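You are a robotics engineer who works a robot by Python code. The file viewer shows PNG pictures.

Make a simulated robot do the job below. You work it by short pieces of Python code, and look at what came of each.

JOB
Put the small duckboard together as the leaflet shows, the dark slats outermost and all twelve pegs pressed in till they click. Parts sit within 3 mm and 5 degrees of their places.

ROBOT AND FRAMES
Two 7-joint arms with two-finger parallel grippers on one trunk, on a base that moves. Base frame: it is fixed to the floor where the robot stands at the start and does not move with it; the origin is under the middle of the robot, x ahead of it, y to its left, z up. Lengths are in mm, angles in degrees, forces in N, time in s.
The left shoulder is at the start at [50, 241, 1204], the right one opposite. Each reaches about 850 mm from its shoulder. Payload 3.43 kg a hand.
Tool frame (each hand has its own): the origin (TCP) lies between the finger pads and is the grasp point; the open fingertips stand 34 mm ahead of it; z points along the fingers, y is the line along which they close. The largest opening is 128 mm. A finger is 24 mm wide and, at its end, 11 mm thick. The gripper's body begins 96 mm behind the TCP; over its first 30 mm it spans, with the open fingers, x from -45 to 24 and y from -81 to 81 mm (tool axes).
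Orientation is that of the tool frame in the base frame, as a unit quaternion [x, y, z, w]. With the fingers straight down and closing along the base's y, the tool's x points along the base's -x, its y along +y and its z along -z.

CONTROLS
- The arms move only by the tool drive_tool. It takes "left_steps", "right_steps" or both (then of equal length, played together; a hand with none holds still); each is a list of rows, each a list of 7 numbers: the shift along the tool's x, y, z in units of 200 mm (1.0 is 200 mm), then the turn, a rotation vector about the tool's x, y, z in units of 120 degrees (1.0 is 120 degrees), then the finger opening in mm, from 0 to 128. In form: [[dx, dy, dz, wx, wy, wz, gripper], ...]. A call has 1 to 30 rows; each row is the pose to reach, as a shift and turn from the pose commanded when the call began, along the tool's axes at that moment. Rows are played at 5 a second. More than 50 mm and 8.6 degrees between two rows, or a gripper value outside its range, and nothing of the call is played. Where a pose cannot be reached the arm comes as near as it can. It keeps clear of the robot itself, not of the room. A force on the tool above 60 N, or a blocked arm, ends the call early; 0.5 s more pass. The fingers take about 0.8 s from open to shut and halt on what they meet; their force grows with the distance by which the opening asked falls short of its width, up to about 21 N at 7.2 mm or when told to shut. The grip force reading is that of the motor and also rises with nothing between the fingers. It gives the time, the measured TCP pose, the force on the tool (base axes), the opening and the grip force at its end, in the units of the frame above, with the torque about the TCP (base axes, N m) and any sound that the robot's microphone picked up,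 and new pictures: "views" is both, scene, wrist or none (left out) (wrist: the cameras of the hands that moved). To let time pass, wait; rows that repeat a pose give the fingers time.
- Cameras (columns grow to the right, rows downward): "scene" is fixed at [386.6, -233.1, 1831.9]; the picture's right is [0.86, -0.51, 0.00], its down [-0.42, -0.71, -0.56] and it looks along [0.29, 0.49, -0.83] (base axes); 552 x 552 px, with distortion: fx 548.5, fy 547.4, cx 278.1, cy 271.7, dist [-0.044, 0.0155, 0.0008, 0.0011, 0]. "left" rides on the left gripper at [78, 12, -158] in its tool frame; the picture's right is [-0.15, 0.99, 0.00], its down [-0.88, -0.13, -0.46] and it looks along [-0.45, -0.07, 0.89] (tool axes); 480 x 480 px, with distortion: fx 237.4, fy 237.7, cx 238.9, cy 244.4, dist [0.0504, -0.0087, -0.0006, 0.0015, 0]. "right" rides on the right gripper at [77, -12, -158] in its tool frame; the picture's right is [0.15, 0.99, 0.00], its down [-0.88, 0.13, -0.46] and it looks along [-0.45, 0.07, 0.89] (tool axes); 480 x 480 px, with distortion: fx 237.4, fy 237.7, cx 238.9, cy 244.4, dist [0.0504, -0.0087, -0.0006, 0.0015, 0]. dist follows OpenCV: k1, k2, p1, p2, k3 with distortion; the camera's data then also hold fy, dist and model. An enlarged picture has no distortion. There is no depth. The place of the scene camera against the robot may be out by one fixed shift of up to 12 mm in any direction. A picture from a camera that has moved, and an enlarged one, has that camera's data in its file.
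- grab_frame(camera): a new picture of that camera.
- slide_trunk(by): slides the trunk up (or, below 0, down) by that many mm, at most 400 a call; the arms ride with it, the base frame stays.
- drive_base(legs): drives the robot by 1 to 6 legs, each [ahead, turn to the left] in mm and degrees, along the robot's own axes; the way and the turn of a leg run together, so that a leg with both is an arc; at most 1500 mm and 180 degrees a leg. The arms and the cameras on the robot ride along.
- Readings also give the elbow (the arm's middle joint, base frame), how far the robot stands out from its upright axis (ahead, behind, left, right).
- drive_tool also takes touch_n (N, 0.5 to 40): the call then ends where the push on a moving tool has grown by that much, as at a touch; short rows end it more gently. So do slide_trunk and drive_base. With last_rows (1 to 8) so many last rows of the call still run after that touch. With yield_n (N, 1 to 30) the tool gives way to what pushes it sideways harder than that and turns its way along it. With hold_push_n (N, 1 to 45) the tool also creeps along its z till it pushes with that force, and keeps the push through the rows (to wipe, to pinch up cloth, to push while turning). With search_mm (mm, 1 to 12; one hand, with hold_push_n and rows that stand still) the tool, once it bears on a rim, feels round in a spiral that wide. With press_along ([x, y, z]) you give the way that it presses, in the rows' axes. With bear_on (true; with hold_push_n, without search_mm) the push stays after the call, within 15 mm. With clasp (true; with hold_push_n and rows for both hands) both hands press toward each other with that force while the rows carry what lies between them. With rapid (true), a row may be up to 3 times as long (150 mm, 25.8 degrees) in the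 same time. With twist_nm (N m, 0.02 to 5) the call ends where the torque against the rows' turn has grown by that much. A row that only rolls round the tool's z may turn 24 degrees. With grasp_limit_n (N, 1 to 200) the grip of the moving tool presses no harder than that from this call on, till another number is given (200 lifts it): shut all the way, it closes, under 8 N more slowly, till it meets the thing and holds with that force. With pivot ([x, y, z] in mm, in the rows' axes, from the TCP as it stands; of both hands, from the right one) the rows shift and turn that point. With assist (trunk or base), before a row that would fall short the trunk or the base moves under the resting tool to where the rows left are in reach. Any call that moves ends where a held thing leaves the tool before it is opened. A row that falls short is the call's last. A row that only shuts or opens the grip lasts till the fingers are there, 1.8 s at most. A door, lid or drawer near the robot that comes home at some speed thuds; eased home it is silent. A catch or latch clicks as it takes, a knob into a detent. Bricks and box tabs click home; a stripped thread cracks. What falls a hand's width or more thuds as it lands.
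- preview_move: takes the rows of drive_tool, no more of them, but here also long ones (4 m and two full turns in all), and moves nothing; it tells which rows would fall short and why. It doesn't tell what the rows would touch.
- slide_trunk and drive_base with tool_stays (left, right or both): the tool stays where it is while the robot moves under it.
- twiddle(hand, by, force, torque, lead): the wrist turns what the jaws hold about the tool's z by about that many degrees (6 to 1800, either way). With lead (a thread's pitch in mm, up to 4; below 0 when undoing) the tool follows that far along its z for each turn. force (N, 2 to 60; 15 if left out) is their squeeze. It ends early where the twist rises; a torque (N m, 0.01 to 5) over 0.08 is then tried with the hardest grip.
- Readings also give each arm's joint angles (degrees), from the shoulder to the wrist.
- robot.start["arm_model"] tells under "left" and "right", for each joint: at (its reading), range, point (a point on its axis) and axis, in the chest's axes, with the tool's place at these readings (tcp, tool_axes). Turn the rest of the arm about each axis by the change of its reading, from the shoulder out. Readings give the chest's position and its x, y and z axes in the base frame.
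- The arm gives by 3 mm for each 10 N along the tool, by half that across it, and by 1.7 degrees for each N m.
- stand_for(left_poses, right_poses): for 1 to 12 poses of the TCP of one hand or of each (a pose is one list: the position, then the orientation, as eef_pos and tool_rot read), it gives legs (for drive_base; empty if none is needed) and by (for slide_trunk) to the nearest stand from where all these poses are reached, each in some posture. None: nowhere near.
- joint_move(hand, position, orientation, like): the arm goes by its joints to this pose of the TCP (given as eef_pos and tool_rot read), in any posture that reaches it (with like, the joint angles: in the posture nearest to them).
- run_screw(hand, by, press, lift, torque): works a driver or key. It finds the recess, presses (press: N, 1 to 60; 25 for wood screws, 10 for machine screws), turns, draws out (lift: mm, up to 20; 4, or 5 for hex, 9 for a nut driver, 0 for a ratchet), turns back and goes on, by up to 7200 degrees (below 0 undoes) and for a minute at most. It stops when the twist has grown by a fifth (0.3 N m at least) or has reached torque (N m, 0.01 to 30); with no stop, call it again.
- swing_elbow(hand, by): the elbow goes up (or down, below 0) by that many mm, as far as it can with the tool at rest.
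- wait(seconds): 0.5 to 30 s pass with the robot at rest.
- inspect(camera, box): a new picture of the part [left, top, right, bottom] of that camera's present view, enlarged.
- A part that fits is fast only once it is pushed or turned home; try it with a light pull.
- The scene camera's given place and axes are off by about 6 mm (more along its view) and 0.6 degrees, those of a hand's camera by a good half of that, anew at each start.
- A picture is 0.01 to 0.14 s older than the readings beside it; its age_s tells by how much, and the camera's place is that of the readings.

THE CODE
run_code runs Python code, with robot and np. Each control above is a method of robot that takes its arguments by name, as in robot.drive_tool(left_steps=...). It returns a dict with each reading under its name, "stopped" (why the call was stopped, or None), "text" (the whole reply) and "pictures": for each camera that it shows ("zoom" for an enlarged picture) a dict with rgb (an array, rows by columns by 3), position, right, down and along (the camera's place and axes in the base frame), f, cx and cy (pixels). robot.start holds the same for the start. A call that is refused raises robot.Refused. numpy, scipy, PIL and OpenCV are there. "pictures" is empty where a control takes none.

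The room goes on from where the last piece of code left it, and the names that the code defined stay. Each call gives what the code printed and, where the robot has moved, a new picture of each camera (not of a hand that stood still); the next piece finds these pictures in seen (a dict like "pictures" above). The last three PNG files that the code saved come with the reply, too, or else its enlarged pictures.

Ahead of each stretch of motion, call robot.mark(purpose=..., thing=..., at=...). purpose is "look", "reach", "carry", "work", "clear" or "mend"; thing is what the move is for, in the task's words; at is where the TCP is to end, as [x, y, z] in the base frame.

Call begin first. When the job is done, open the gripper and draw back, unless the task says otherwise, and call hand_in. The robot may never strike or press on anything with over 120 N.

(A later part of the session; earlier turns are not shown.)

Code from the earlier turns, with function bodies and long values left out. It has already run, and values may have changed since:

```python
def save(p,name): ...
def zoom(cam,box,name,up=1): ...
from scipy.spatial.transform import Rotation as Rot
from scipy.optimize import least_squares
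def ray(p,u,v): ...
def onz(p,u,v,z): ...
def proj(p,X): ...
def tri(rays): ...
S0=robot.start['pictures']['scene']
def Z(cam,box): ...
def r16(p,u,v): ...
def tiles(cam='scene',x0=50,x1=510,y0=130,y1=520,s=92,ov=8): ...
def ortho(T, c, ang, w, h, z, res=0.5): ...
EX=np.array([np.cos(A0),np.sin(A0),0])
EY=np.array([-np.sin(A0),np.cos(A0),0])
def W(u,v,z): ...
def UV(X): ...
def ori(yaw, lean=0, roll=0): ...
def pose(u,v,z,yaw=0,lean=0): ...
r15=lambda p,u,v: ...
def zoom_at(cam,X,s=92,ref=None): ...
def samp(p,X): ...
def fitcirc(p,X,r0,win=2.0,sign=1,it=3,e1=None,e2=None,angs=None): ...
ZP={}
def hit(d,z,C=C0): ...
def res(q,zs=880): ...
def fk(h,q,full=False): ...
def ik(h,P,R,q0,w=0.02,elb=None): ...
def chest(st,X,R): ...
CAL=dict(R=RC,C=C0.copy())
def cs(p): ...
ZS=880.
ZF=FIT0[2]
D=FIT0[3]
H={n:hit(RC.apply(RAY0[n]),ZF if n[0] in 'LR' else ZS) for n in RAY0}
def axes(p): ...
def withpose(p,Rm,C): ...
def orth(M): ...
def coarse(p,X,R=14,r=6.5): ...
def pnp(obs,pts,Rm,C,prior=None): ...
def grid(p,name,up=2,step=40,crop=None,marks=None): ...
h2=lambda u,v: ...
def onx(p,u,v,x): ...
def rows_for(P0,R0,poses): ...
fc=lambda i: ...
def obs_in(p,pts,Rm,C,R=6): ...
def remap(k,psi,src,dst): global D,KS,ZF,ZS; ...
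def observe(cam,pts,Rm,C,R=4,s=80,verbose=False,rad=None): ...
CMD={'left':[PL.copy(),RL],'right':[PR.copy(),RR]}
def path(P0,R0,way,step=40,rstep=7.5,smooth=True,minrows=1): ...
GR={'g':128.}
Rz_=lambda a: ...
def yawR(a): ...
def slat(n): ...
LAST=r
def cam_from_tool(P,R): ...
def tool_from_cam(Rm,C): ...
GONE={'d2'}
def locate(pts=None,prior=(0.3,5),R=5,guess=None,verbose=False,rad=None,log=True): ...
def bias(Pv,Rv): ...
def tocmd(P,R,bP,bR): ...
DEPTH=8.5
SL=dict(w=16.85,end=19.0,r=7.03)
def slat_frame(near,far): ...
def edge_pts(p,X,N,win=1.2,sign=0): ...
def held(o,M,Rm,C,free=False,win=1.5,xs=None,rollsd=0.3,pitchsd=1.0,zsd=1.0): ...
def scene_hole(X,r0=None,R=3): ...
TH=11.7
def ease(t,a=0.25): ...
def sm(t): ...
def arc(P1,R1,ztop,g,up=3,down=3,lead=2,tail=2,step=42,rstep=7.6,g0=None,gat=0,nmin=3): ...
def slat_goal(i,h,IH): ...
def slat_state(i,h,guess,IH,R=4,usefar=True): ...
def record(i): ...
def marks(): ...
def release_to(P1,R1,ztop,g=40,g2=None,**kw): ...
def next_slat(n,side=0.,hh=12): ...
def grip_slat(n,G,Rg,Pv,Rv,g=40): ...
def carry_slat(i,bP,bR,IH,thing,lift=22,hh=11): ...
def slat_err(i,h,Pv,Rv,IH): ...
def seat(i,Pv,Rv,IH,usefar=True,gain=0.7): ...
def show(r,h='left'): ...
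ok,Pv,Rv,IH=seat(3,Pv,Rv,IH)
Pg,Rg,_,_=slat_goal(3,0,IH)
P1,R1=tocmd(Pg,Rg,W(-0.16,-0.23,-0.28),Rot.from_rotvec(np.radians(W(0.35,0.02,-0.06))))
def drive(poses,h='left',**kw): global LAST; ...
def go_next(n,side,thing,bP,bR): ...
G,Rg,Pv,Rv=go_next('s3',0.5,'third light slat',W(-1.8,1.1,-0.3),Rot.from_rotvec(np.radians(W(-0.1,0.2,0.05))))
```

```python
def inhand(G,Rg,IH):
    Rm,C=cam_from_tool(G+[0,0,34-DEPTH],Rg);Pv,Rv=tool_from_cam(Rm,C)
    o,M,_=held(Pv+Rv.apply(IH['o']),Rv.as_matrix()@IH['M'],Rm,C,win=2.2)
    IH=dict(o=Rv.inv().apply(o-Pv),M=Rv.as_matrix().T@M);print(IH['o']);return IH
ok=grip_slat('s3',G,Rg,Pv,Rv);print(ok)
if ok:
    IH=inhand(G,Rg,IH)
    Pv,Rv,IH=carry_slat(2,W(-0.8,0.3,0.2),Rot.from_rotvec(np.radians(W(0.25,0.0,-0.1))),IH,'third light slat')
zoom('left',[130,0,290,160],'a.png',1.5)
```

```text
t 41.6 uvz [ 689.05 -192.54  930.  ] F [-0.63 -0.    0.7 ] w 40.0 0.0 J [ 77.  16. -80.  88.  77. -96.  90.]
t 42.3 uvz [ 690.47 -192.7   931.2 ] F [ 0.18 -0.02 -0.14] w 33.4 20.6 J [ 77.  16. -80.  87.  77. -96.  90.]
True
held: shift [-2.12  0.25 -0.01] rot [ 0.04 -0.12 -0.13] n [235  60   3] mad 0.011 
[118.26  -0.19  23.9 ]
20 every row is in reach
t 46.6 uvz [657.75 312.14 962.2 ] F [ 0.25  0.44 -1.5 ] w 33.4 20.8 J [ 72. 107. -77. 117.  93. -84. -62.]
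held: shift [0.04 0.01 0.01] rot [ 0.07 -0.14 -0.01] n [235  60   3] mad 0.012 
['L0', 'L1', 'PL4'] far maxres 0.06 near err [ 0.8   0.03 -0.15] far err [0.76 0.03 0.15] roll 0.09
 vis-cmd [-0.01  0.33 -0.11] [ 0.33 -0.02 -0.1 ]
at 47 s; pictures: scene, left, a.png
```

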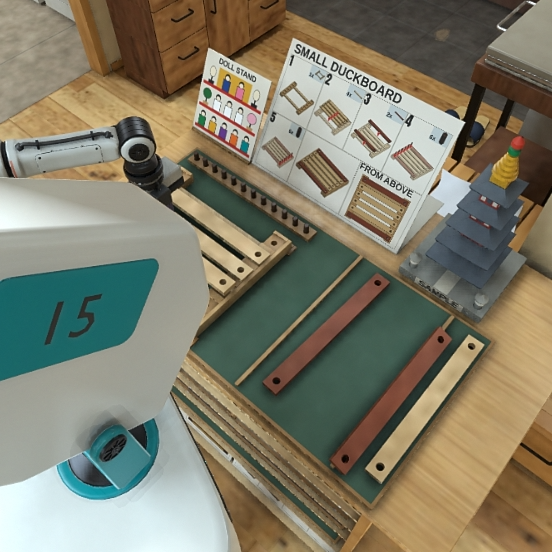

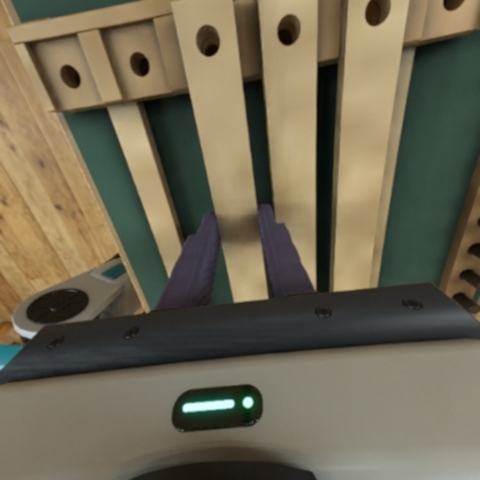

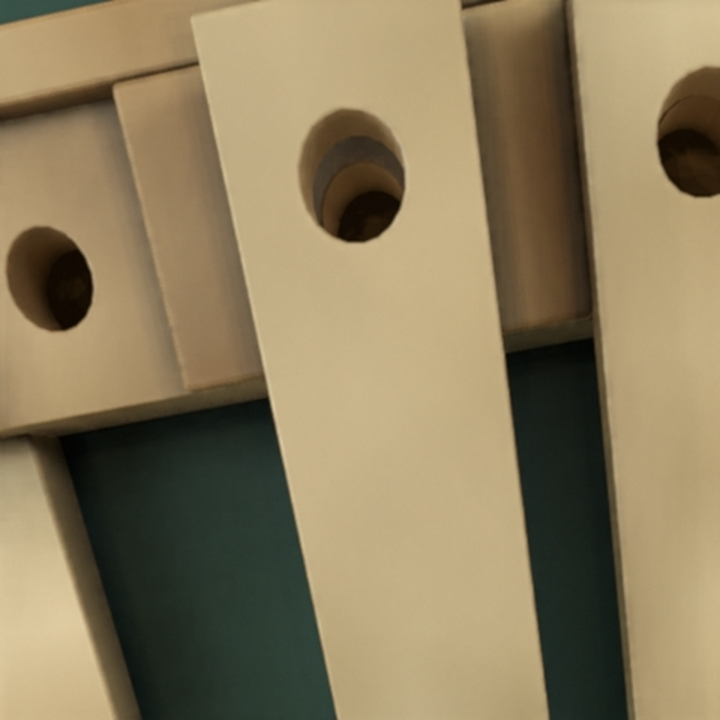

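```python
for n in ['s1f','s2f','s3f','s4f','s1n','s2n','s3n']:
    p=cs(ZP[n]);X=H[n];d=(X-CAL['C'])/(CAL['C'][2]-X[2]);az=np.degrees(np.arctan2(d@EY,d@EX))
    th=np.radians(az+np.arange(-30,31,5));N=np.cos(th)[:,None]*EX+np.sin(th)[:,None]*EY
    Y,ok=edge_pts(p,X-[0,0,12]+N*7.03,N,1.2)
    f_=lambda t:np.linalg.norm(np.array([hit(y-CAL['C'],X[2]-t[0],CAL['C']) for y in Y])[:,:2]-X[:2],axis=1)-7.0
    print(n,least_squares(f_,[12.]).x,len(Y))
# joint look at the landmarks from here
Rm,C=cam_from_tool(Pv,Rv)
pp={n:H[n] for n in ['L0','L1','PL4']};pp['PL3']=H['L3']+[0,0,12]
obs,b=observe('left',pp,Rm,C,R=3,verbose=True)
save(b,'a.png')
```

```text
s1f [11.56] 13
s2f [11.47] 13
s3f [11.46] 13
s4f [11.49] 13
s1n [11.49] 13
s2n [11.5] 13
s3n [11.54] 13
L0 [0.02 0.01] 6.71 0.05 1.26 True
L1 [-0.04  0.  ] 6.67 0.0 1.39 True
PL4 [-0.01  0.  ] 7.07 0.05 0.9 True
PL3 [-0.49 -0.54] 7.06 0.04 1.27 True
at 47 s; pictures: a.png
```

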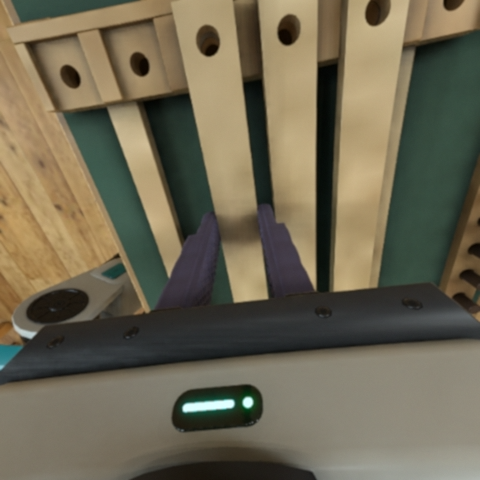

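```python
H['PL3']=hit(Rm@obs['PL3'],ZF+TH,C)
ok,Pv,Rv,IH=seat(2,Pv,Rv,IH,gain=0.9);print(ok)
zoom('left',[130,0,290,160],'a.png',1.5);zoom('scene',[190,225,282,317],'b.png',1.5)
```

```text
t 47.4 uvz [657.18 312.33 959.6 ] F [-0.47  0.16 -0.6 ] w 33.4 20.5 J [ 72. 107. -78. 117.  93. -83. -61.]
held: shift [0.02 0.01 0.14] rot [ 0.07  0.03 -0.  ] n [235  60   3] mad 0.013 
['L0', 'L1', 'PL4', 'PL3'] far maxres 0.06 near err [-0.17 -0.13 -0.15] far err [-0.47 -0.13  0.05] roll 0.06
 vis-cmd [-0.37  0.25 -0.25] [ 0.25 -0.02 -0.15]
t 48.7 uvz [656.74 312.58 954.3 ] F [0.44 1.33 1.7 ] w 33.4 21.2 J [ 72. 107. -79. 117.  92. -82. -61.]
held: shift [0.03 0.02 0.12] rot [ 0.13  0.02 -0.01] n [235  60   3] mad 0.016 
['L0', 'L1', 'PL3'] far maxres 0.05 near err [0.48 0.46 0.69] far err [0.08 0.47 0.23] roll 0.32
 vis-cmd [-0.14  0.72  1.48] [ 0.32 -0.2  -0.22]
True
at 49 s; pictures: scene, left, a.png, b.png
```

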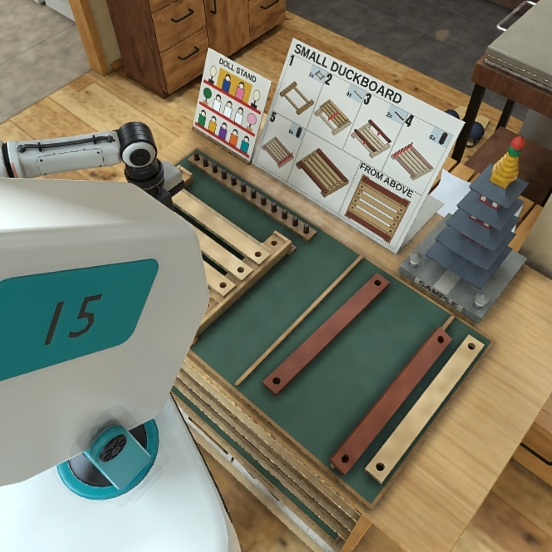

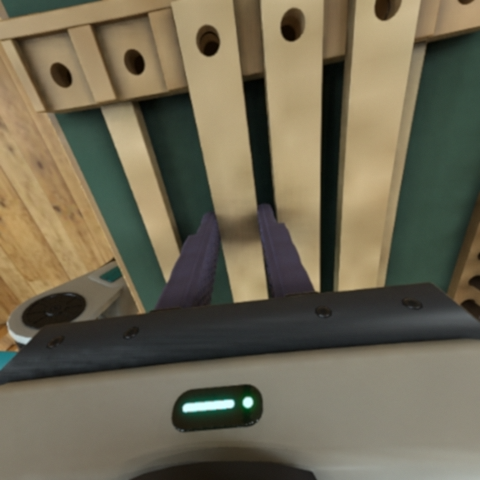

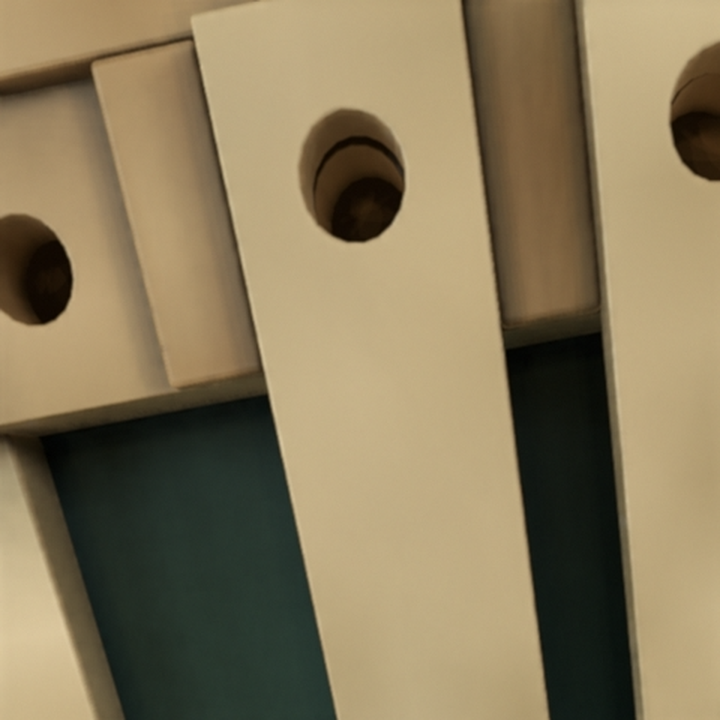

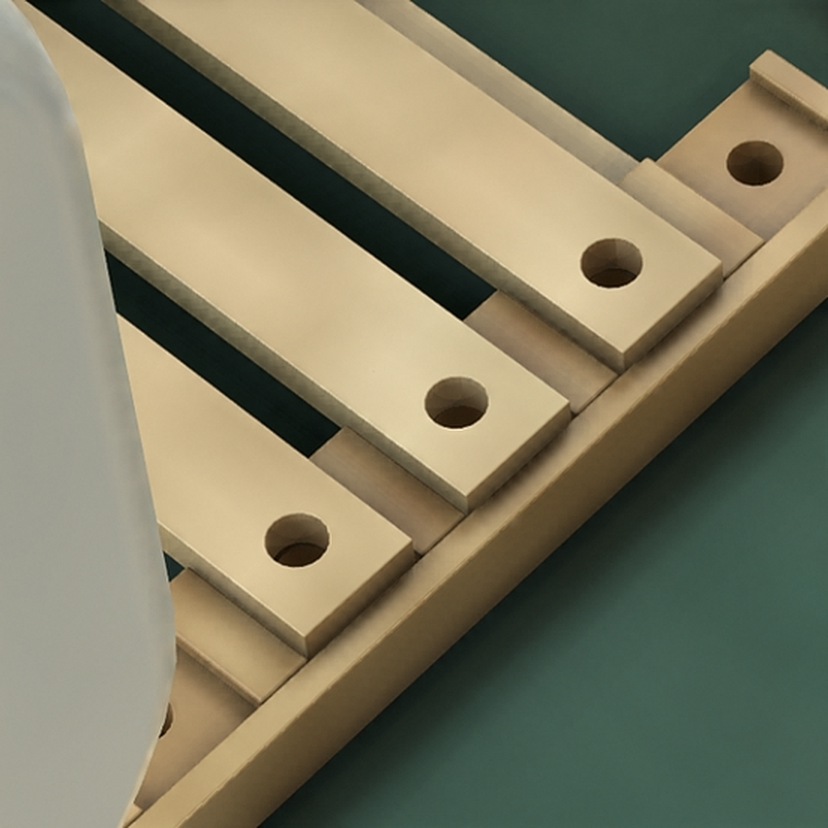

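```python
G,Rg,Pv,Rv=go_next('s4',-0.5,'fourth light slat',W(-3.0,0.4,-0.8),Rot.from_rotvec(np.radians(W(0,0.15,-0.05))))
record(2)
zoom('left',[160,160,320,320],'b.png',1.5);zoom('scene',[190,225,282,317],'a.png',1.5)
```

```text
24 every row is in reach
t 54.4 uvz [ 692.53 -299.3   953.7 ] F [ 0.44  0.06 -0.4 ] w 40.3 0.0 J [ 82.  -5. -79.  60.  76. -96.  82.]
n 1 ['s4n'] maxres 0.00 sd [0.29 0.29 0.3  1.34 1.21 4.9 ]
 vis-cmd uvz [-2.44  0.32 -0.89] rot [-0.    0.14 -0.05] | vis-read [-0.81  1.85  0.08] [-0.17  0.37 -0.27]
tool vs grasp [ 0.56 -0.08 47.91]
slat 2 L [-2.97 -1.31] 6.91 0.36 False
slat 2 R [1.9  1.22] 7.14 0.41 False
at 54 s; pictures: scene, left, b.png, a.png
```

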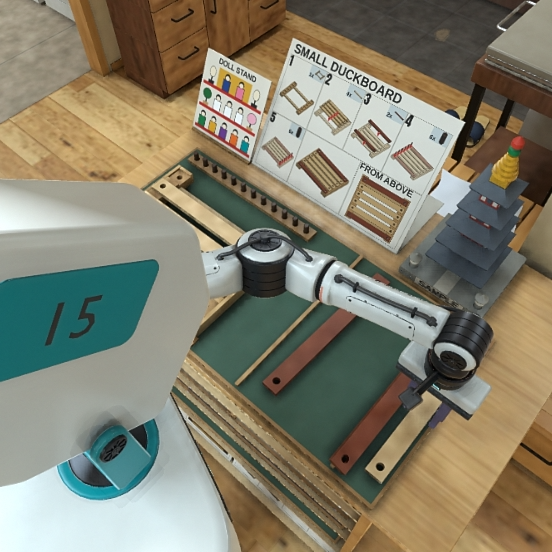

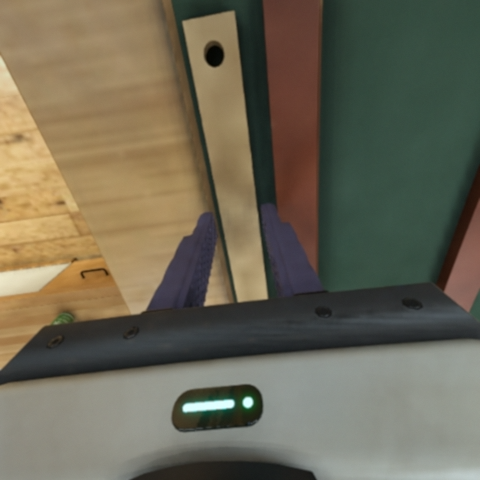

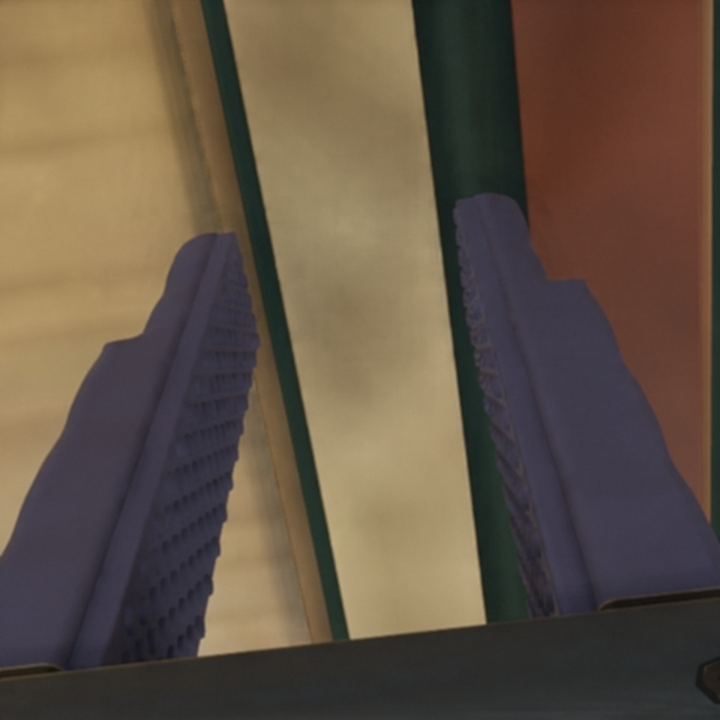

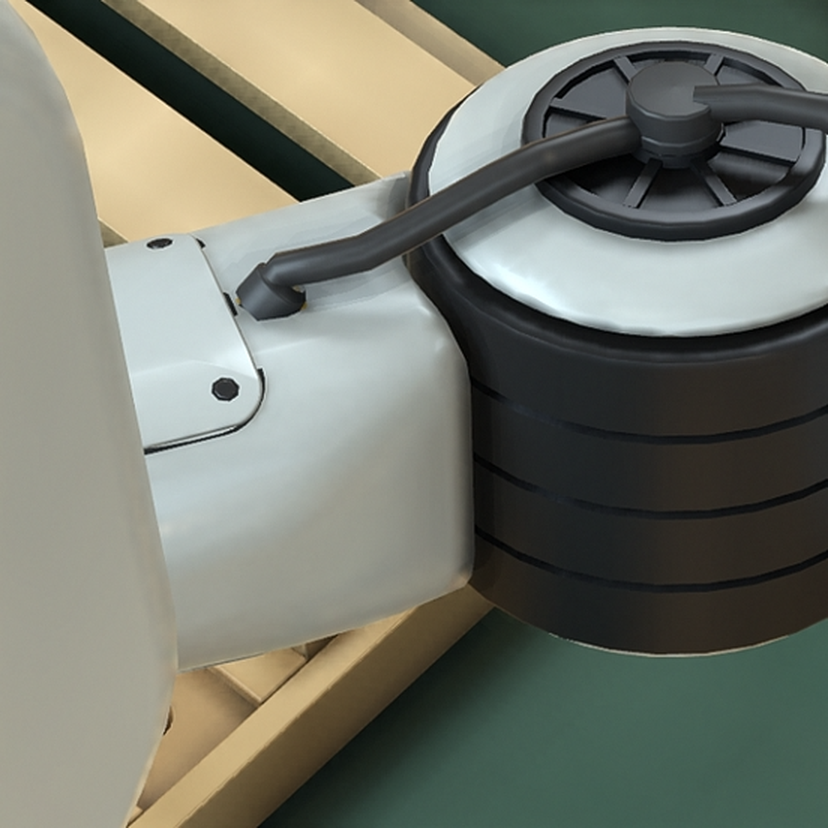

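```python
def locate_by_slat(o0,M0,Pv,Rv,**kw):
    Rm,C=cam_from_tool(Pv,Rv);o,M,_=held(o0,M0,Rm,C,**kw)
    T=M0@M.T;P,Rt=tool_from_cam(T@Rm,o0+T@(C-o));return P,Rt
Pv,Rv=locate_by_slat(H['s4n'],slat_frame(H['s4n'],H['s4f']),Pv,Rv,win=2.0,zsd=3);print('tool vs grasp',UV(Pv-G),UV(np.degrees((Rv*Rg.inv()).as_rotvec())))
ok=grip_slat('s4',G,Rg,Pv,Rv);print(ok)
if ok:
    IH['o'][0]=116.3
    IH=inhand(G,Rg,IH)
    Pv,Rv,IH=carry_slat(1,W(-0.2,0.3,0),Rot.from_rotvec(np.radians(W(0.3,-0.05,-0.15))),IH,'fourth light slat')
zoom('left',[130,0,290,160],'a.png',1.5);zoom('scene',[180,235,272,327],'b.png',1.5)
```

```text
held: shift [-0.04  0.02  0.05] rot [-0.04  0.36 -0.07] n [236  60  19] mad 0.019 
tool vs grasp [ 0.29  0.01 48.59] [ 0.04 -0.37  0.07]
t 55.8 uvz [ 694.65 -297.68  932.7 ] F [ 0.03 -0.22 -0.1 ] w 40.3 0.0 J [ 79.  -5. -79.  60.  75. -94.  81.]
t 56.6 uvz [ 694.52 -297.75  932.6 ] F [0.15 0.16 0.5 ] w 33.2 21.0 J [ 79.  -5. -80.  60.  75. -94.  81.]
True
held: shift [ 0.07 -0.04 -1.46] rot [-0.01 -0.19 -0.02] n [234  60  13] mad 0.018 
[116.23  -0.17  25.09]
23 every row is in reach
t 61.7 uvz [608.1  314.32 966.1 ] F [ 0.41 -0.35 -1.2 ] w 33.2 21.3 J [ 71. 116. -78. 126.  94. -82. -62.]
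held: shift [ 0.03  0.06 -0.09] rot [ 0.07 -0.05 -0.01] n [234  60  13] mad 0.020 
['L0', 'PL3'] nofar maxres 0.01 near err [ 0.24  0.85 -0.22] far err [ 0.35  0.84 -0.01] roll 0.08
 vis-cmd [ 0.05  1.17 -0.15] [ 0.31 -0.06 -0.12]
at 62 s; pictures: scene, left, a.png, b.png
```

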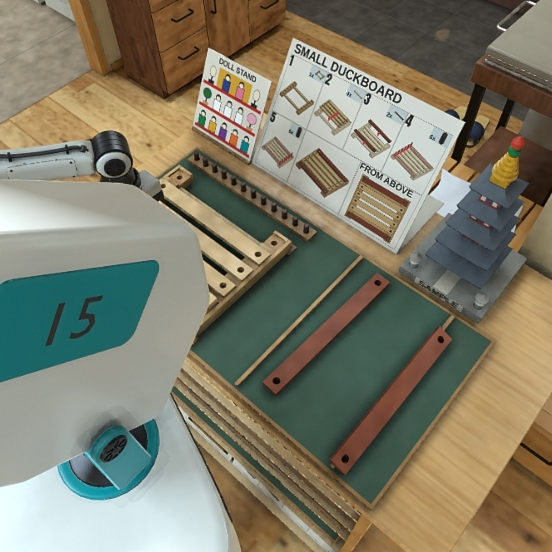

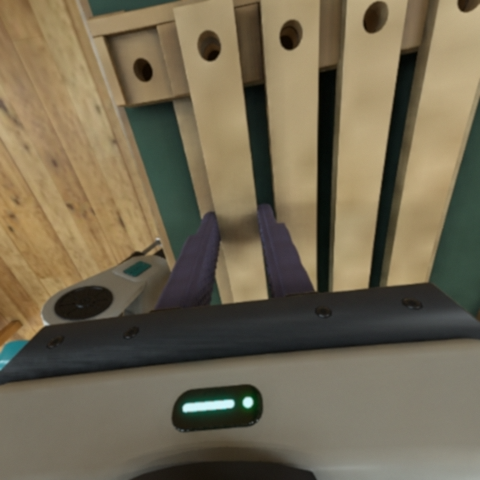

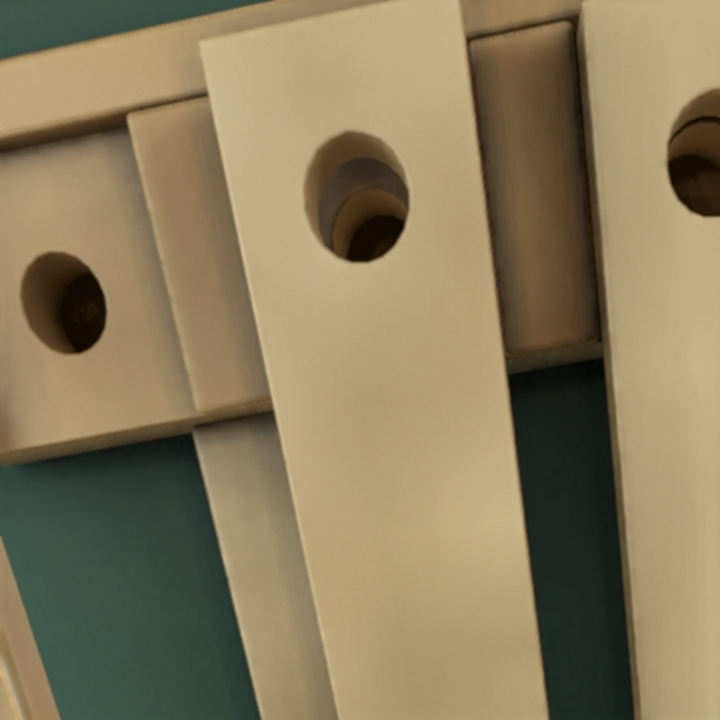

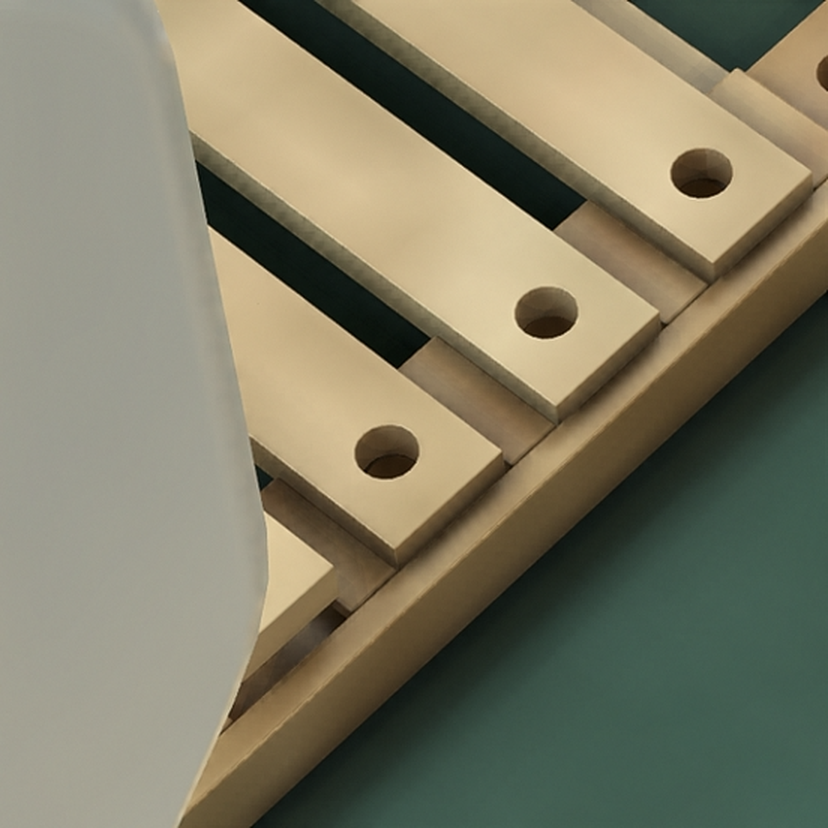

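```python
record(2)
Rm,C=cam_from_tool(Pv,Rv)
obs,b=observe('left',{'PL2':H['L2']+[0,0,TH]},Rm,C,R=3,verbose=True)
H['PL2']=hit(Rm@obs['PL2'],ZF+TH,C)
for i in (2,3):
    held(H['PL%d'%i],slat_frame(H['PL%d'%i],H['PR%d'%i]),Rm,C)
ok,Pv,Rv,IH=seat(1,Pv,Rv,IH,gain=0.8,usefar=False);print(ok)
zoom('left',[130,0,290,160],'a.png',1.5);zoom('scene',[180,235,272,327],'b.png',1.5)
```

```text
slat 2 L [-1.08 -2.3 ] 6.87 0.28 False
slat 2 R [-0.33  0.33] 7.08 0.05 True
PL2 [0.27 0.3 ] 7.05 0.05 1.3 True
held: shift [-0.03 -0.01 -0.04] rot [-0.93  0.38  0.11] n [195  60] mad 0.019 
held: shift [ 0.1  -0.22  0.47] rot [-0.76  0.15  0.02] n [225  60] mad 0.023 
t 62.4 uvz [608.33 314.35 959.9 ] F [ 0.57  0.13 -0.1 ] w 33.2 21.4 J [ 71. 116. -79. 126.  94. -80. -62.]
held: shift [0.03 0.03 0.16] rot [ 0.06  0.04 -0.01] n [234  60  13] mad 0.019 
['L0', 'PL3', 'PL2'] nofar maxres 0.02 near err [-0.24  0.26 -0.42] far err [-0.08  0.26 -0.73] roll 0.17
 vis-cmd [-0.25  1.29 -0.76] [ 0.33 -0.18 -0.07]
t 64.3 uvz [607.47 314.01 954.7 ] F [-0.7  -0.19  0.6 ] w 33.2 21.0 J [ 70. 116. -79. 126.  93. -80. -61.] stopped in row 6 (left hand): the force on the tool changed by as much as was asked; the commanded pose now lies on the row's line, as far along as the tool got
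held: shift [0.01 0.03 0.13] rot [ 0.05  0.06 -0.01] n [234  60  13] mad 0.020 
['L0', 'PL3', 'PL2'] nofar maxres 0.05 near err [-0.27 -0.52  0.48] far err [-0.27 -0.52  1.56] roll -0.11
 vis-cmd [-0.44  0.9  -0.73] [ 0.06 -0.01 -0.06]
False
at 64 s; pictures: scene, left, a.png, b.png
```

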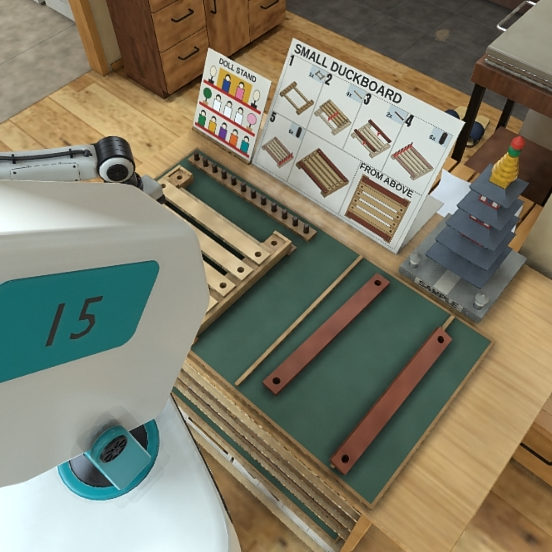

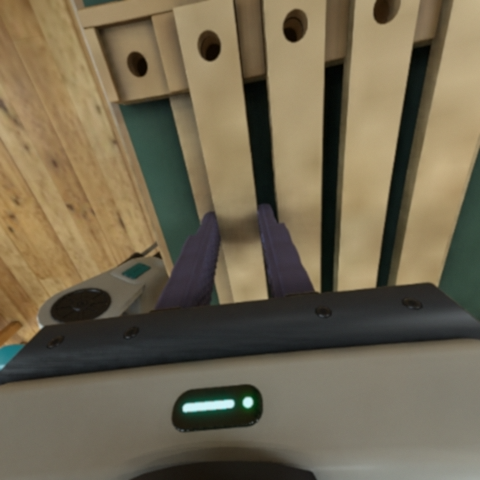

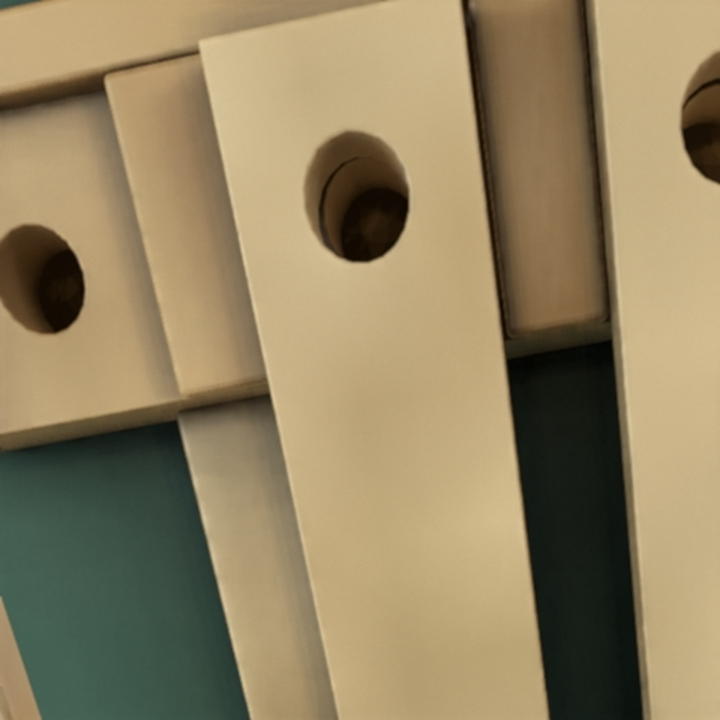

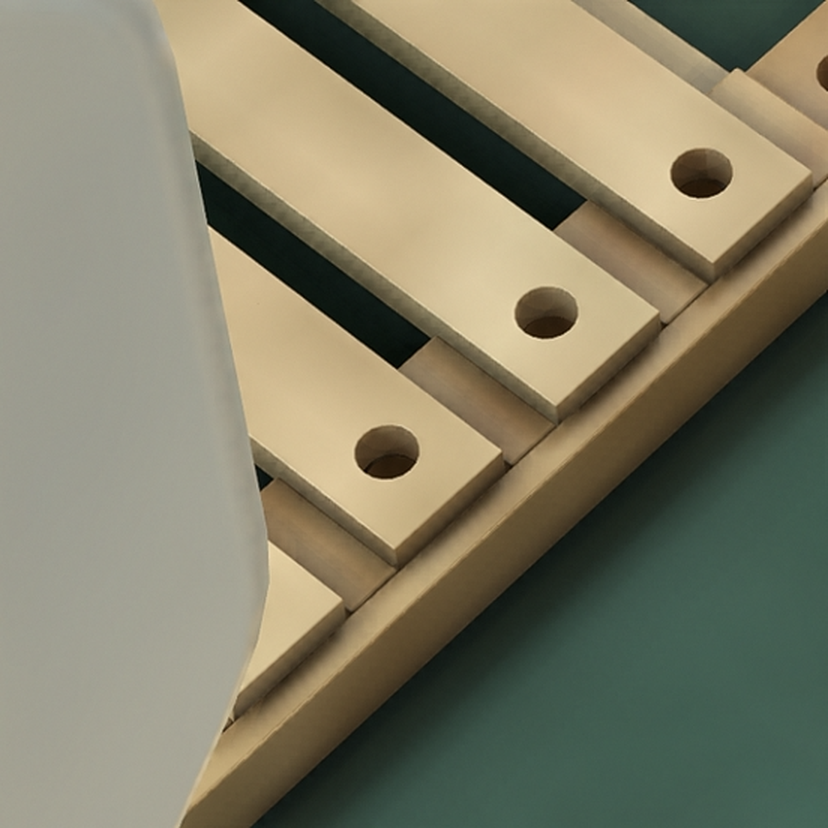

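```python
H['PL1']=Pv+Rv.apply(IH['o']);H['PL1'][2]=ZF+TH;GONE.update({'L1','R1'})
G,Rg,Pv,Rv=go_next('d1',0,'first dark slat',W(-2.2,0.4,-0.6),Rot.from_rotvec(np.radians(W(0,0.0,-0.05))))
Pv,Rv=locate_by_slat(H['d1n'],slat_frame(H['d1n'],H['d1f']),Pv,Rv,win=2.0,zsd=3);print('tool vs grasp',UV(Pv-G),UV(np.degrees((Rv*Rg.inv()).as_rotvec())))
zoom('left',[160,160,320,320],'b.png',1.5);zoom('scene',[180,235,272,327],'a.png',1.5)
```

```text
20 every row is in reach
t 69.2 uvz [696.6  -75.12 954.2 ] F [-0.38 -0.51  0.1 ] w 40.3 0.0 J [  75.   37.  -74.  106.   81. -100.   82.]
n 1 ['d1n'] maxres 0.00 sd [0.29 0.29 0.3  1.35 1.19 4.91]
 vis-cmd uvz [-2.22 -0.92 -0.54] rot [-0.02  0.   -0.05] | vis-read [-2.17  0.74 -0.27] [-0.02  0.   -0.02]
tool vs grasp [-0.02 -1.32 48.06]
held: shift [-0.   -0.01  0.16] rot [ 0.06  0.01 -0.02] n [236  60  19] mad 0.020 
tool vs grasp [-0.03 -1.23 47.93] [-0.08 -0.01  0.02]
at 69 s; pictures: scene, left, b.png, a.png
```

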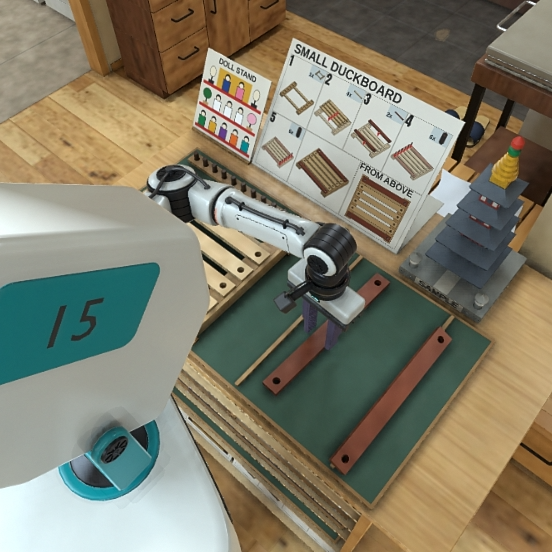

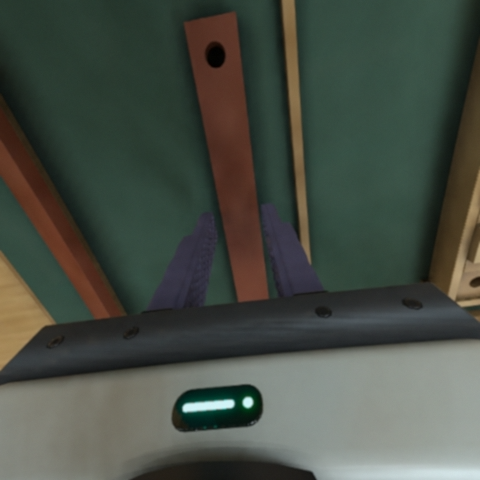

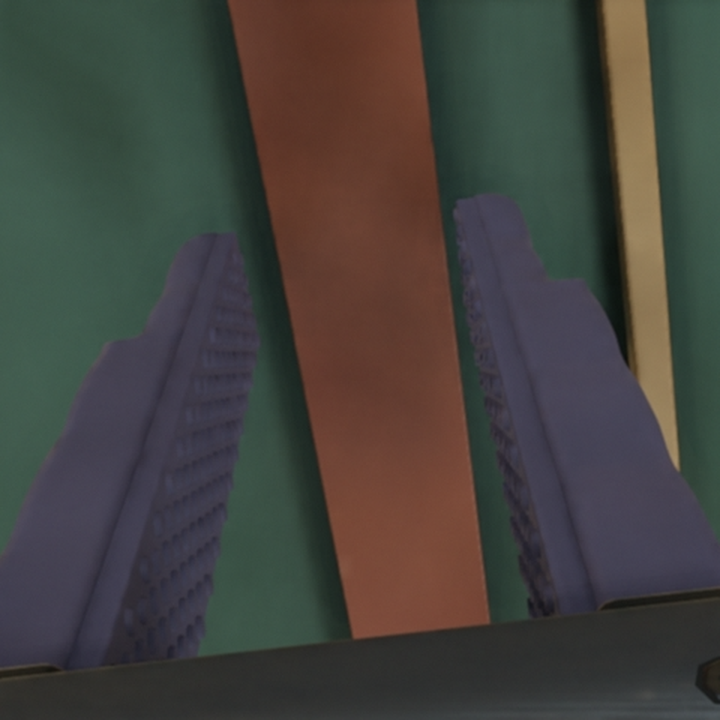

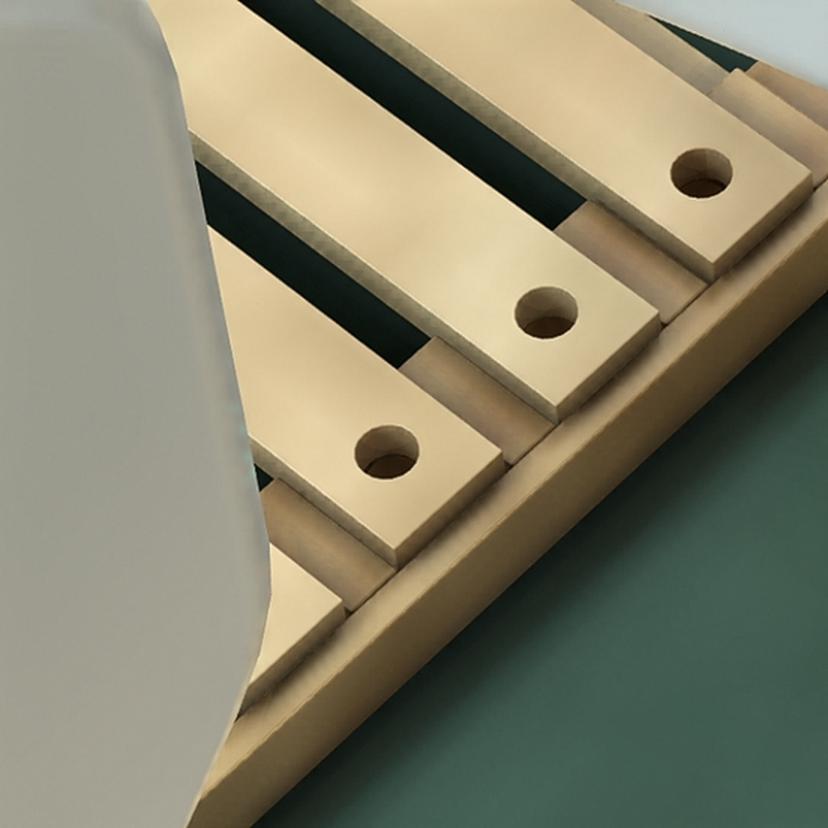

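```python
ok=grip_slat('d1',G,Rg,Pv,Rv);print(ok)
if ok:
    IH=inhand(G,Rg,IH)
    Pv,Rv,IH=carry_slat(0,W(-0.1,1.2,-0.3),Rot.from_rotvec(np.radians(W(0.25,-0.1,-0.1))),IH,'first dark slat')
    Rm,C=cam_from_tool(Pv,Rv)
    held(H['PL2'],slat_frame(H['PL2'],H['PR2']),Rm,C);held(H['PL1'],slat_frame(H['L1'],H['R1']),Rm,C)
zoom('left',[130,0,290,160],'a.png',1.5)
```

```text
t 70.6 uvz [695.52 -71.39 930.1 ] F [ 0.22 -0.28  0.2 ] w 40.3 0.0 J [ 73.  38. -75. 106.  78. -98.  81.]
t 71.4 uvz [695.46 -71.26 930.2 ] F [-0.2  -0.18  0.44] w 33.3 21.4 J [ 73.  38. -75. 106.  78. -98.  81.]
True
held: shift [-0.07  0.32  0.76] rot [-0.08  0.05 -0.17] n [234  60  11] mad 0.020 
[116.23   0.25  24.13]
19 every row is in reach
t 75.7 uvz [557.7  314.86 963.4 ] F [ 0.63  0.32 -0.4 ] w 33.3 20.9 J [ 73. 126. -81. 135.  94. -80. -63.]
held: shift [-0.04 -0.03 -0.22] rot [ 0.11  0.31 -0.08] n [235  60  11] mad 0.041 
['PL2', 'PL1'] nofar maxres 0.03 near err [ 0.   -0.43 -0.59] far err [ 0.52 -0.43 -2.12] roll 0.15
 vis-cmd [ 0.28  0.73 -0.65] [ 0.24 -0.13  0.08]
held: shift [-0.03  0.08 -0.18] rot [-0.56 -0.09  0.13] n [222  48] mad 0.019 
held: shift [-0.03  0.05 -0.2 ] rot [-1.2  -0.05  0.16] n [196  60] mad 0.021
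at 76 s; pictures: scene, left, a.png
```

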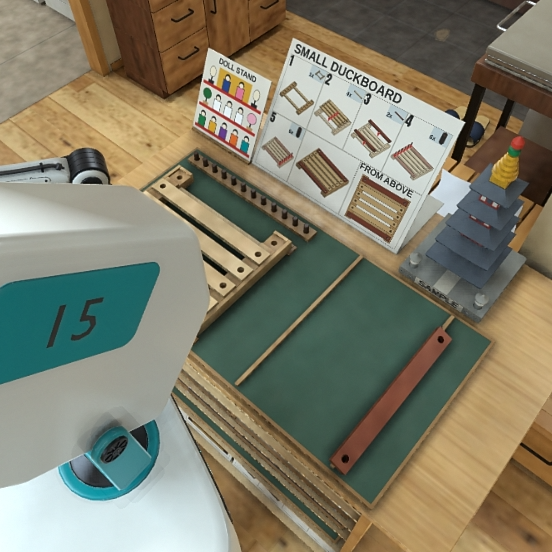

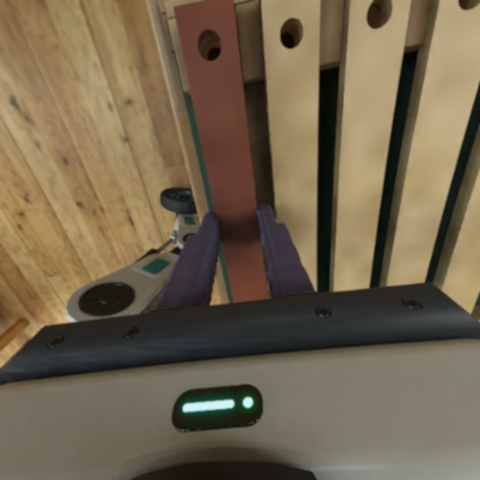

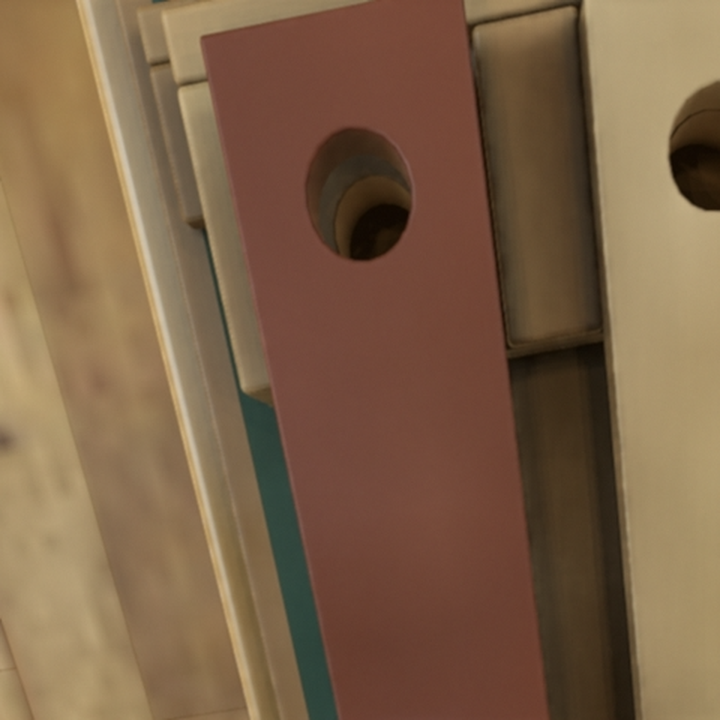

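```python
H['PL1']=H['PL1']+EY*0.05
IH=dict(o=IH['o'],M=IH['M']@Rot.from_rotvec([0,np.radians(-0.15),0]).as_matrix())
ok,Pv,Rv,IH=seat(0,Pv,Rv,IH,gain=0.8,usefar=False);print(ok)
zoom('left',[130,0,290,160],'a.png',1.5);zoom('left',[160,160,320,320],'b.png',1.5)
```

```text
t 76.6 uvz [557.41 313.69 959.9 ] F [-0.63  0.32 -0.2 ] w 33.3 21.0 J [ 73. 126. -82. 135.  94. -79. -63.]
held: shift [0.   0.03 0.15] rot [-0.   -0.3   0.08] n [233  60  11] mad 0.030 
['PL2', 'PL1'] nofar maxres 0.01 near err [-0.38 -0.09  0.02] far err [ 0.26 -0.1   1.54] roll 0.00
 vis-cmd [-0.07  0.73 -0.79] [ 0.24 -0.14  0.12]
t 78.4 uvz [557.57 316.38 953.3 ] F [-0.22 -0.35 -0.2 ] w 33.3 20.4 J [ 72. 126. -83. 135.  92. -78. -62.] stopped in row 6 (left hand): the force on the tool changed by as much as was asked; the commanded pose now lies on the row's line, as far along as the tool got
held: shift [-0.   -0.    0.04] rot [ 0.01 -0.06  0.02] n [233  60  11] mad 0.020 
['PL2', 'PL1'] nofar maxres 0.02 near err [-0.25  0.55  0.72] far err [0.52 0.54 0.99] roll 0.04
 vis-cmd [-0.05  1.27 -0.46] [ 0.25 -0.17  0.26]
True
at 78 s; pictures: scene, left, a.png, b.png
```

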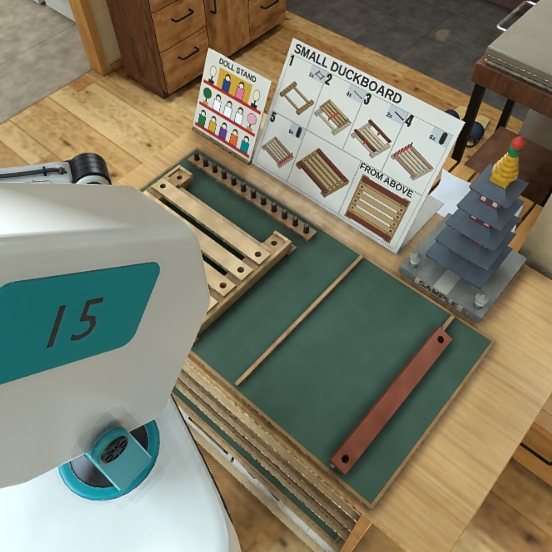

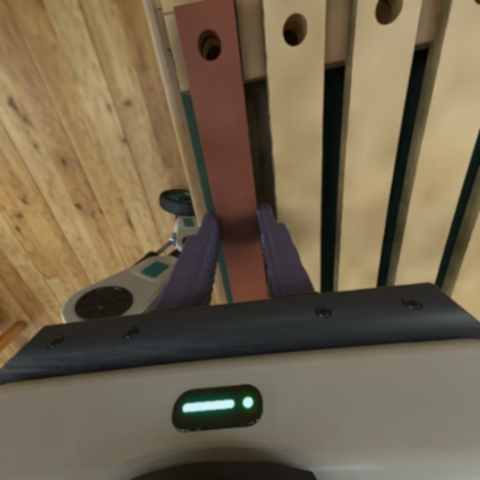

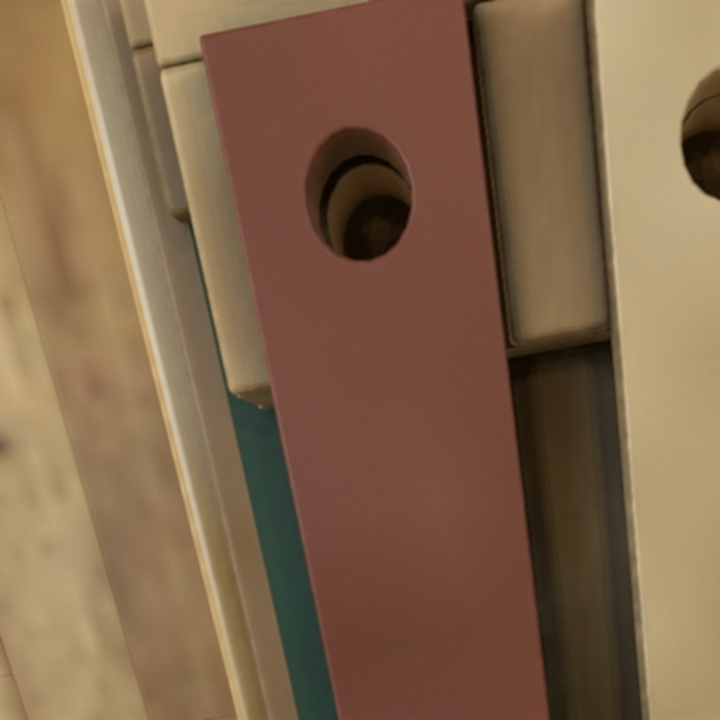

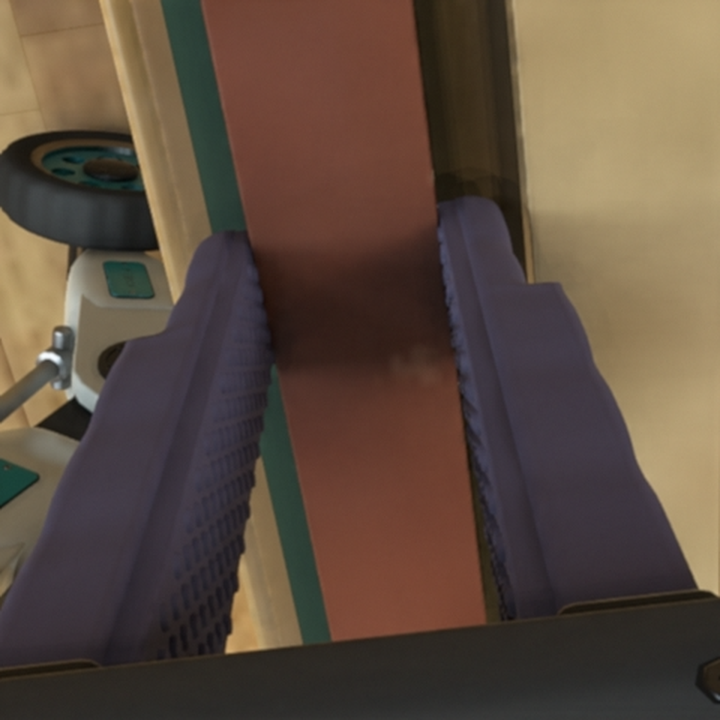

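```python
H['PL0']=Pv+Rv.apply(IH['o']);H['PL0'][2]=ZF+TH;GONE.update({'L0','R0'})
ZM=ZS-TH
roll=np.radians(25);zt=ZM+TH*np.cos(roll)+17*np.sin(roll)
on=hit(H['d2n']-CAL['C'],zt,CAL['C']);of=hit(H['d2f']-CAL['C'],zt,CAL['C']);print(np.linalg.norm(of-on),zt)
M=slat_frame(on,of)@Rot.from_rotvec([roll,0,0]).as_matrix();o=on.copy()
zs=[(x0,cs(zoom_at('scene',o+M[:,0]*x0,92,cs(S0)))) for x0 in (0,146,292)]
o0,M0=o.copy(),M.copy();Cc=CAL['C'];xx=np.zeros(6)
for wn in (1.6,0.9,0.7):
    E=[]
    for x0,p in zs:
        x=np.arange(x0-16,x0+16,1.5)
        for sg in (1,-1):
            Y,_=edge_pts(p,o+M[:,0]*x[:,None]+M[:,1]*sg*17,np.tile(M[:,1],(len(x),1)),wn);E+=[(0,sg,y-Cc) for y in Y]
        if x0!=146:
            th=np.radians(np.arange(0,360,6));N=np.cos(th)[:,None]*M[:,0]+np.sin(th)[:,None]*M[:,1]
            Y,_=edge_pts(p,o+M[:,0]*x0+N*7.03,N,wn);E+=[(1,x0,y-Cc) for y in Y]
            y=np.arange(-14,14.1,1.5);xe=-SL['end'] if x0==0 else D+SL['end']
            Y,_=edge_pts(p,o+M[:,0]*xe+M[:,1]*y[:,None],np.tile(M[:,0],(len(y),1)),wn);E+=[(2,xe,y-Cc) for y in Y]
    ty=np.array([e[0] for e in E]);sg=np.array([e[1] for e in E]);Dd=np.array([e[2] for e in E])
    def rs(x):
        Mx=M0@Rot.from_rotvec(x[3:6]).as_matrix();ox=o0+M0@x[:3]
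        t=((ox-Cc)@Mx[:,2])/(Dd@Mx[:,2]);L=(Cc+Dd*t[:,None]-ox)@Mx
        e=np.where(ty==0,L[:,1]*sg-17,np.where(ty==1,np.hypot(L[:,0]-sg,L[:,1])-7.03,L[:,0]-sg))
        return np.r_[e,Mx[2,0]*1000]
    s_=least_squares(rs,xx,loss='cauchy',f_scale=0.15,x_scale=[1]*3+[.01]*3);xx=s_.x
    M=M0@Rot.from_rotvec(xx[3:6]).as_matrix();o=o0+M0@xx[:3]
    print(UV(o),'roll',np.degrees(np.arcsin(M[2,1])),'lowest edge',(o-17*M[:,1]-TH*M[:,2])[2]-ZM,np.bincount(ty),np.median(np.abs(s_.fun)))
oD,MD=o.copy(),M.copy()
cn=[o+M@np.array([a_,b_,c_]) for a_ in (-SL['end'],D+SL['end']) for b_ in (-17,17) for c_ in (0,-TH)]
grid(zs[0][1],'a.png',up=2,marks=proj(zs[0][1],np.array(cn)));grid(zs[2][1],'b.png',up=2,marks=proj(zs[2][1],np.array(cn)))
```

```text
291.4084628632903 911.9545879488466
[ 546.29 -245.16  912.23] roll 26.66159187639461 lowest edge -0.02043218346886988 [132 120  38] 0.040120458555016114
[ 546.3  -245.15  912.21] roll 26.683934218889505 lowest edge -0.041879260118776074 [132 120  38] 0.033034012443998506
[ 546.3  -245.15  912.22] roll 26.66546729853118 lowest edge -0.03271637982368247 [132 120  38] 0.042400147369889396
at 78 s; pictures: a.png, b.png
```

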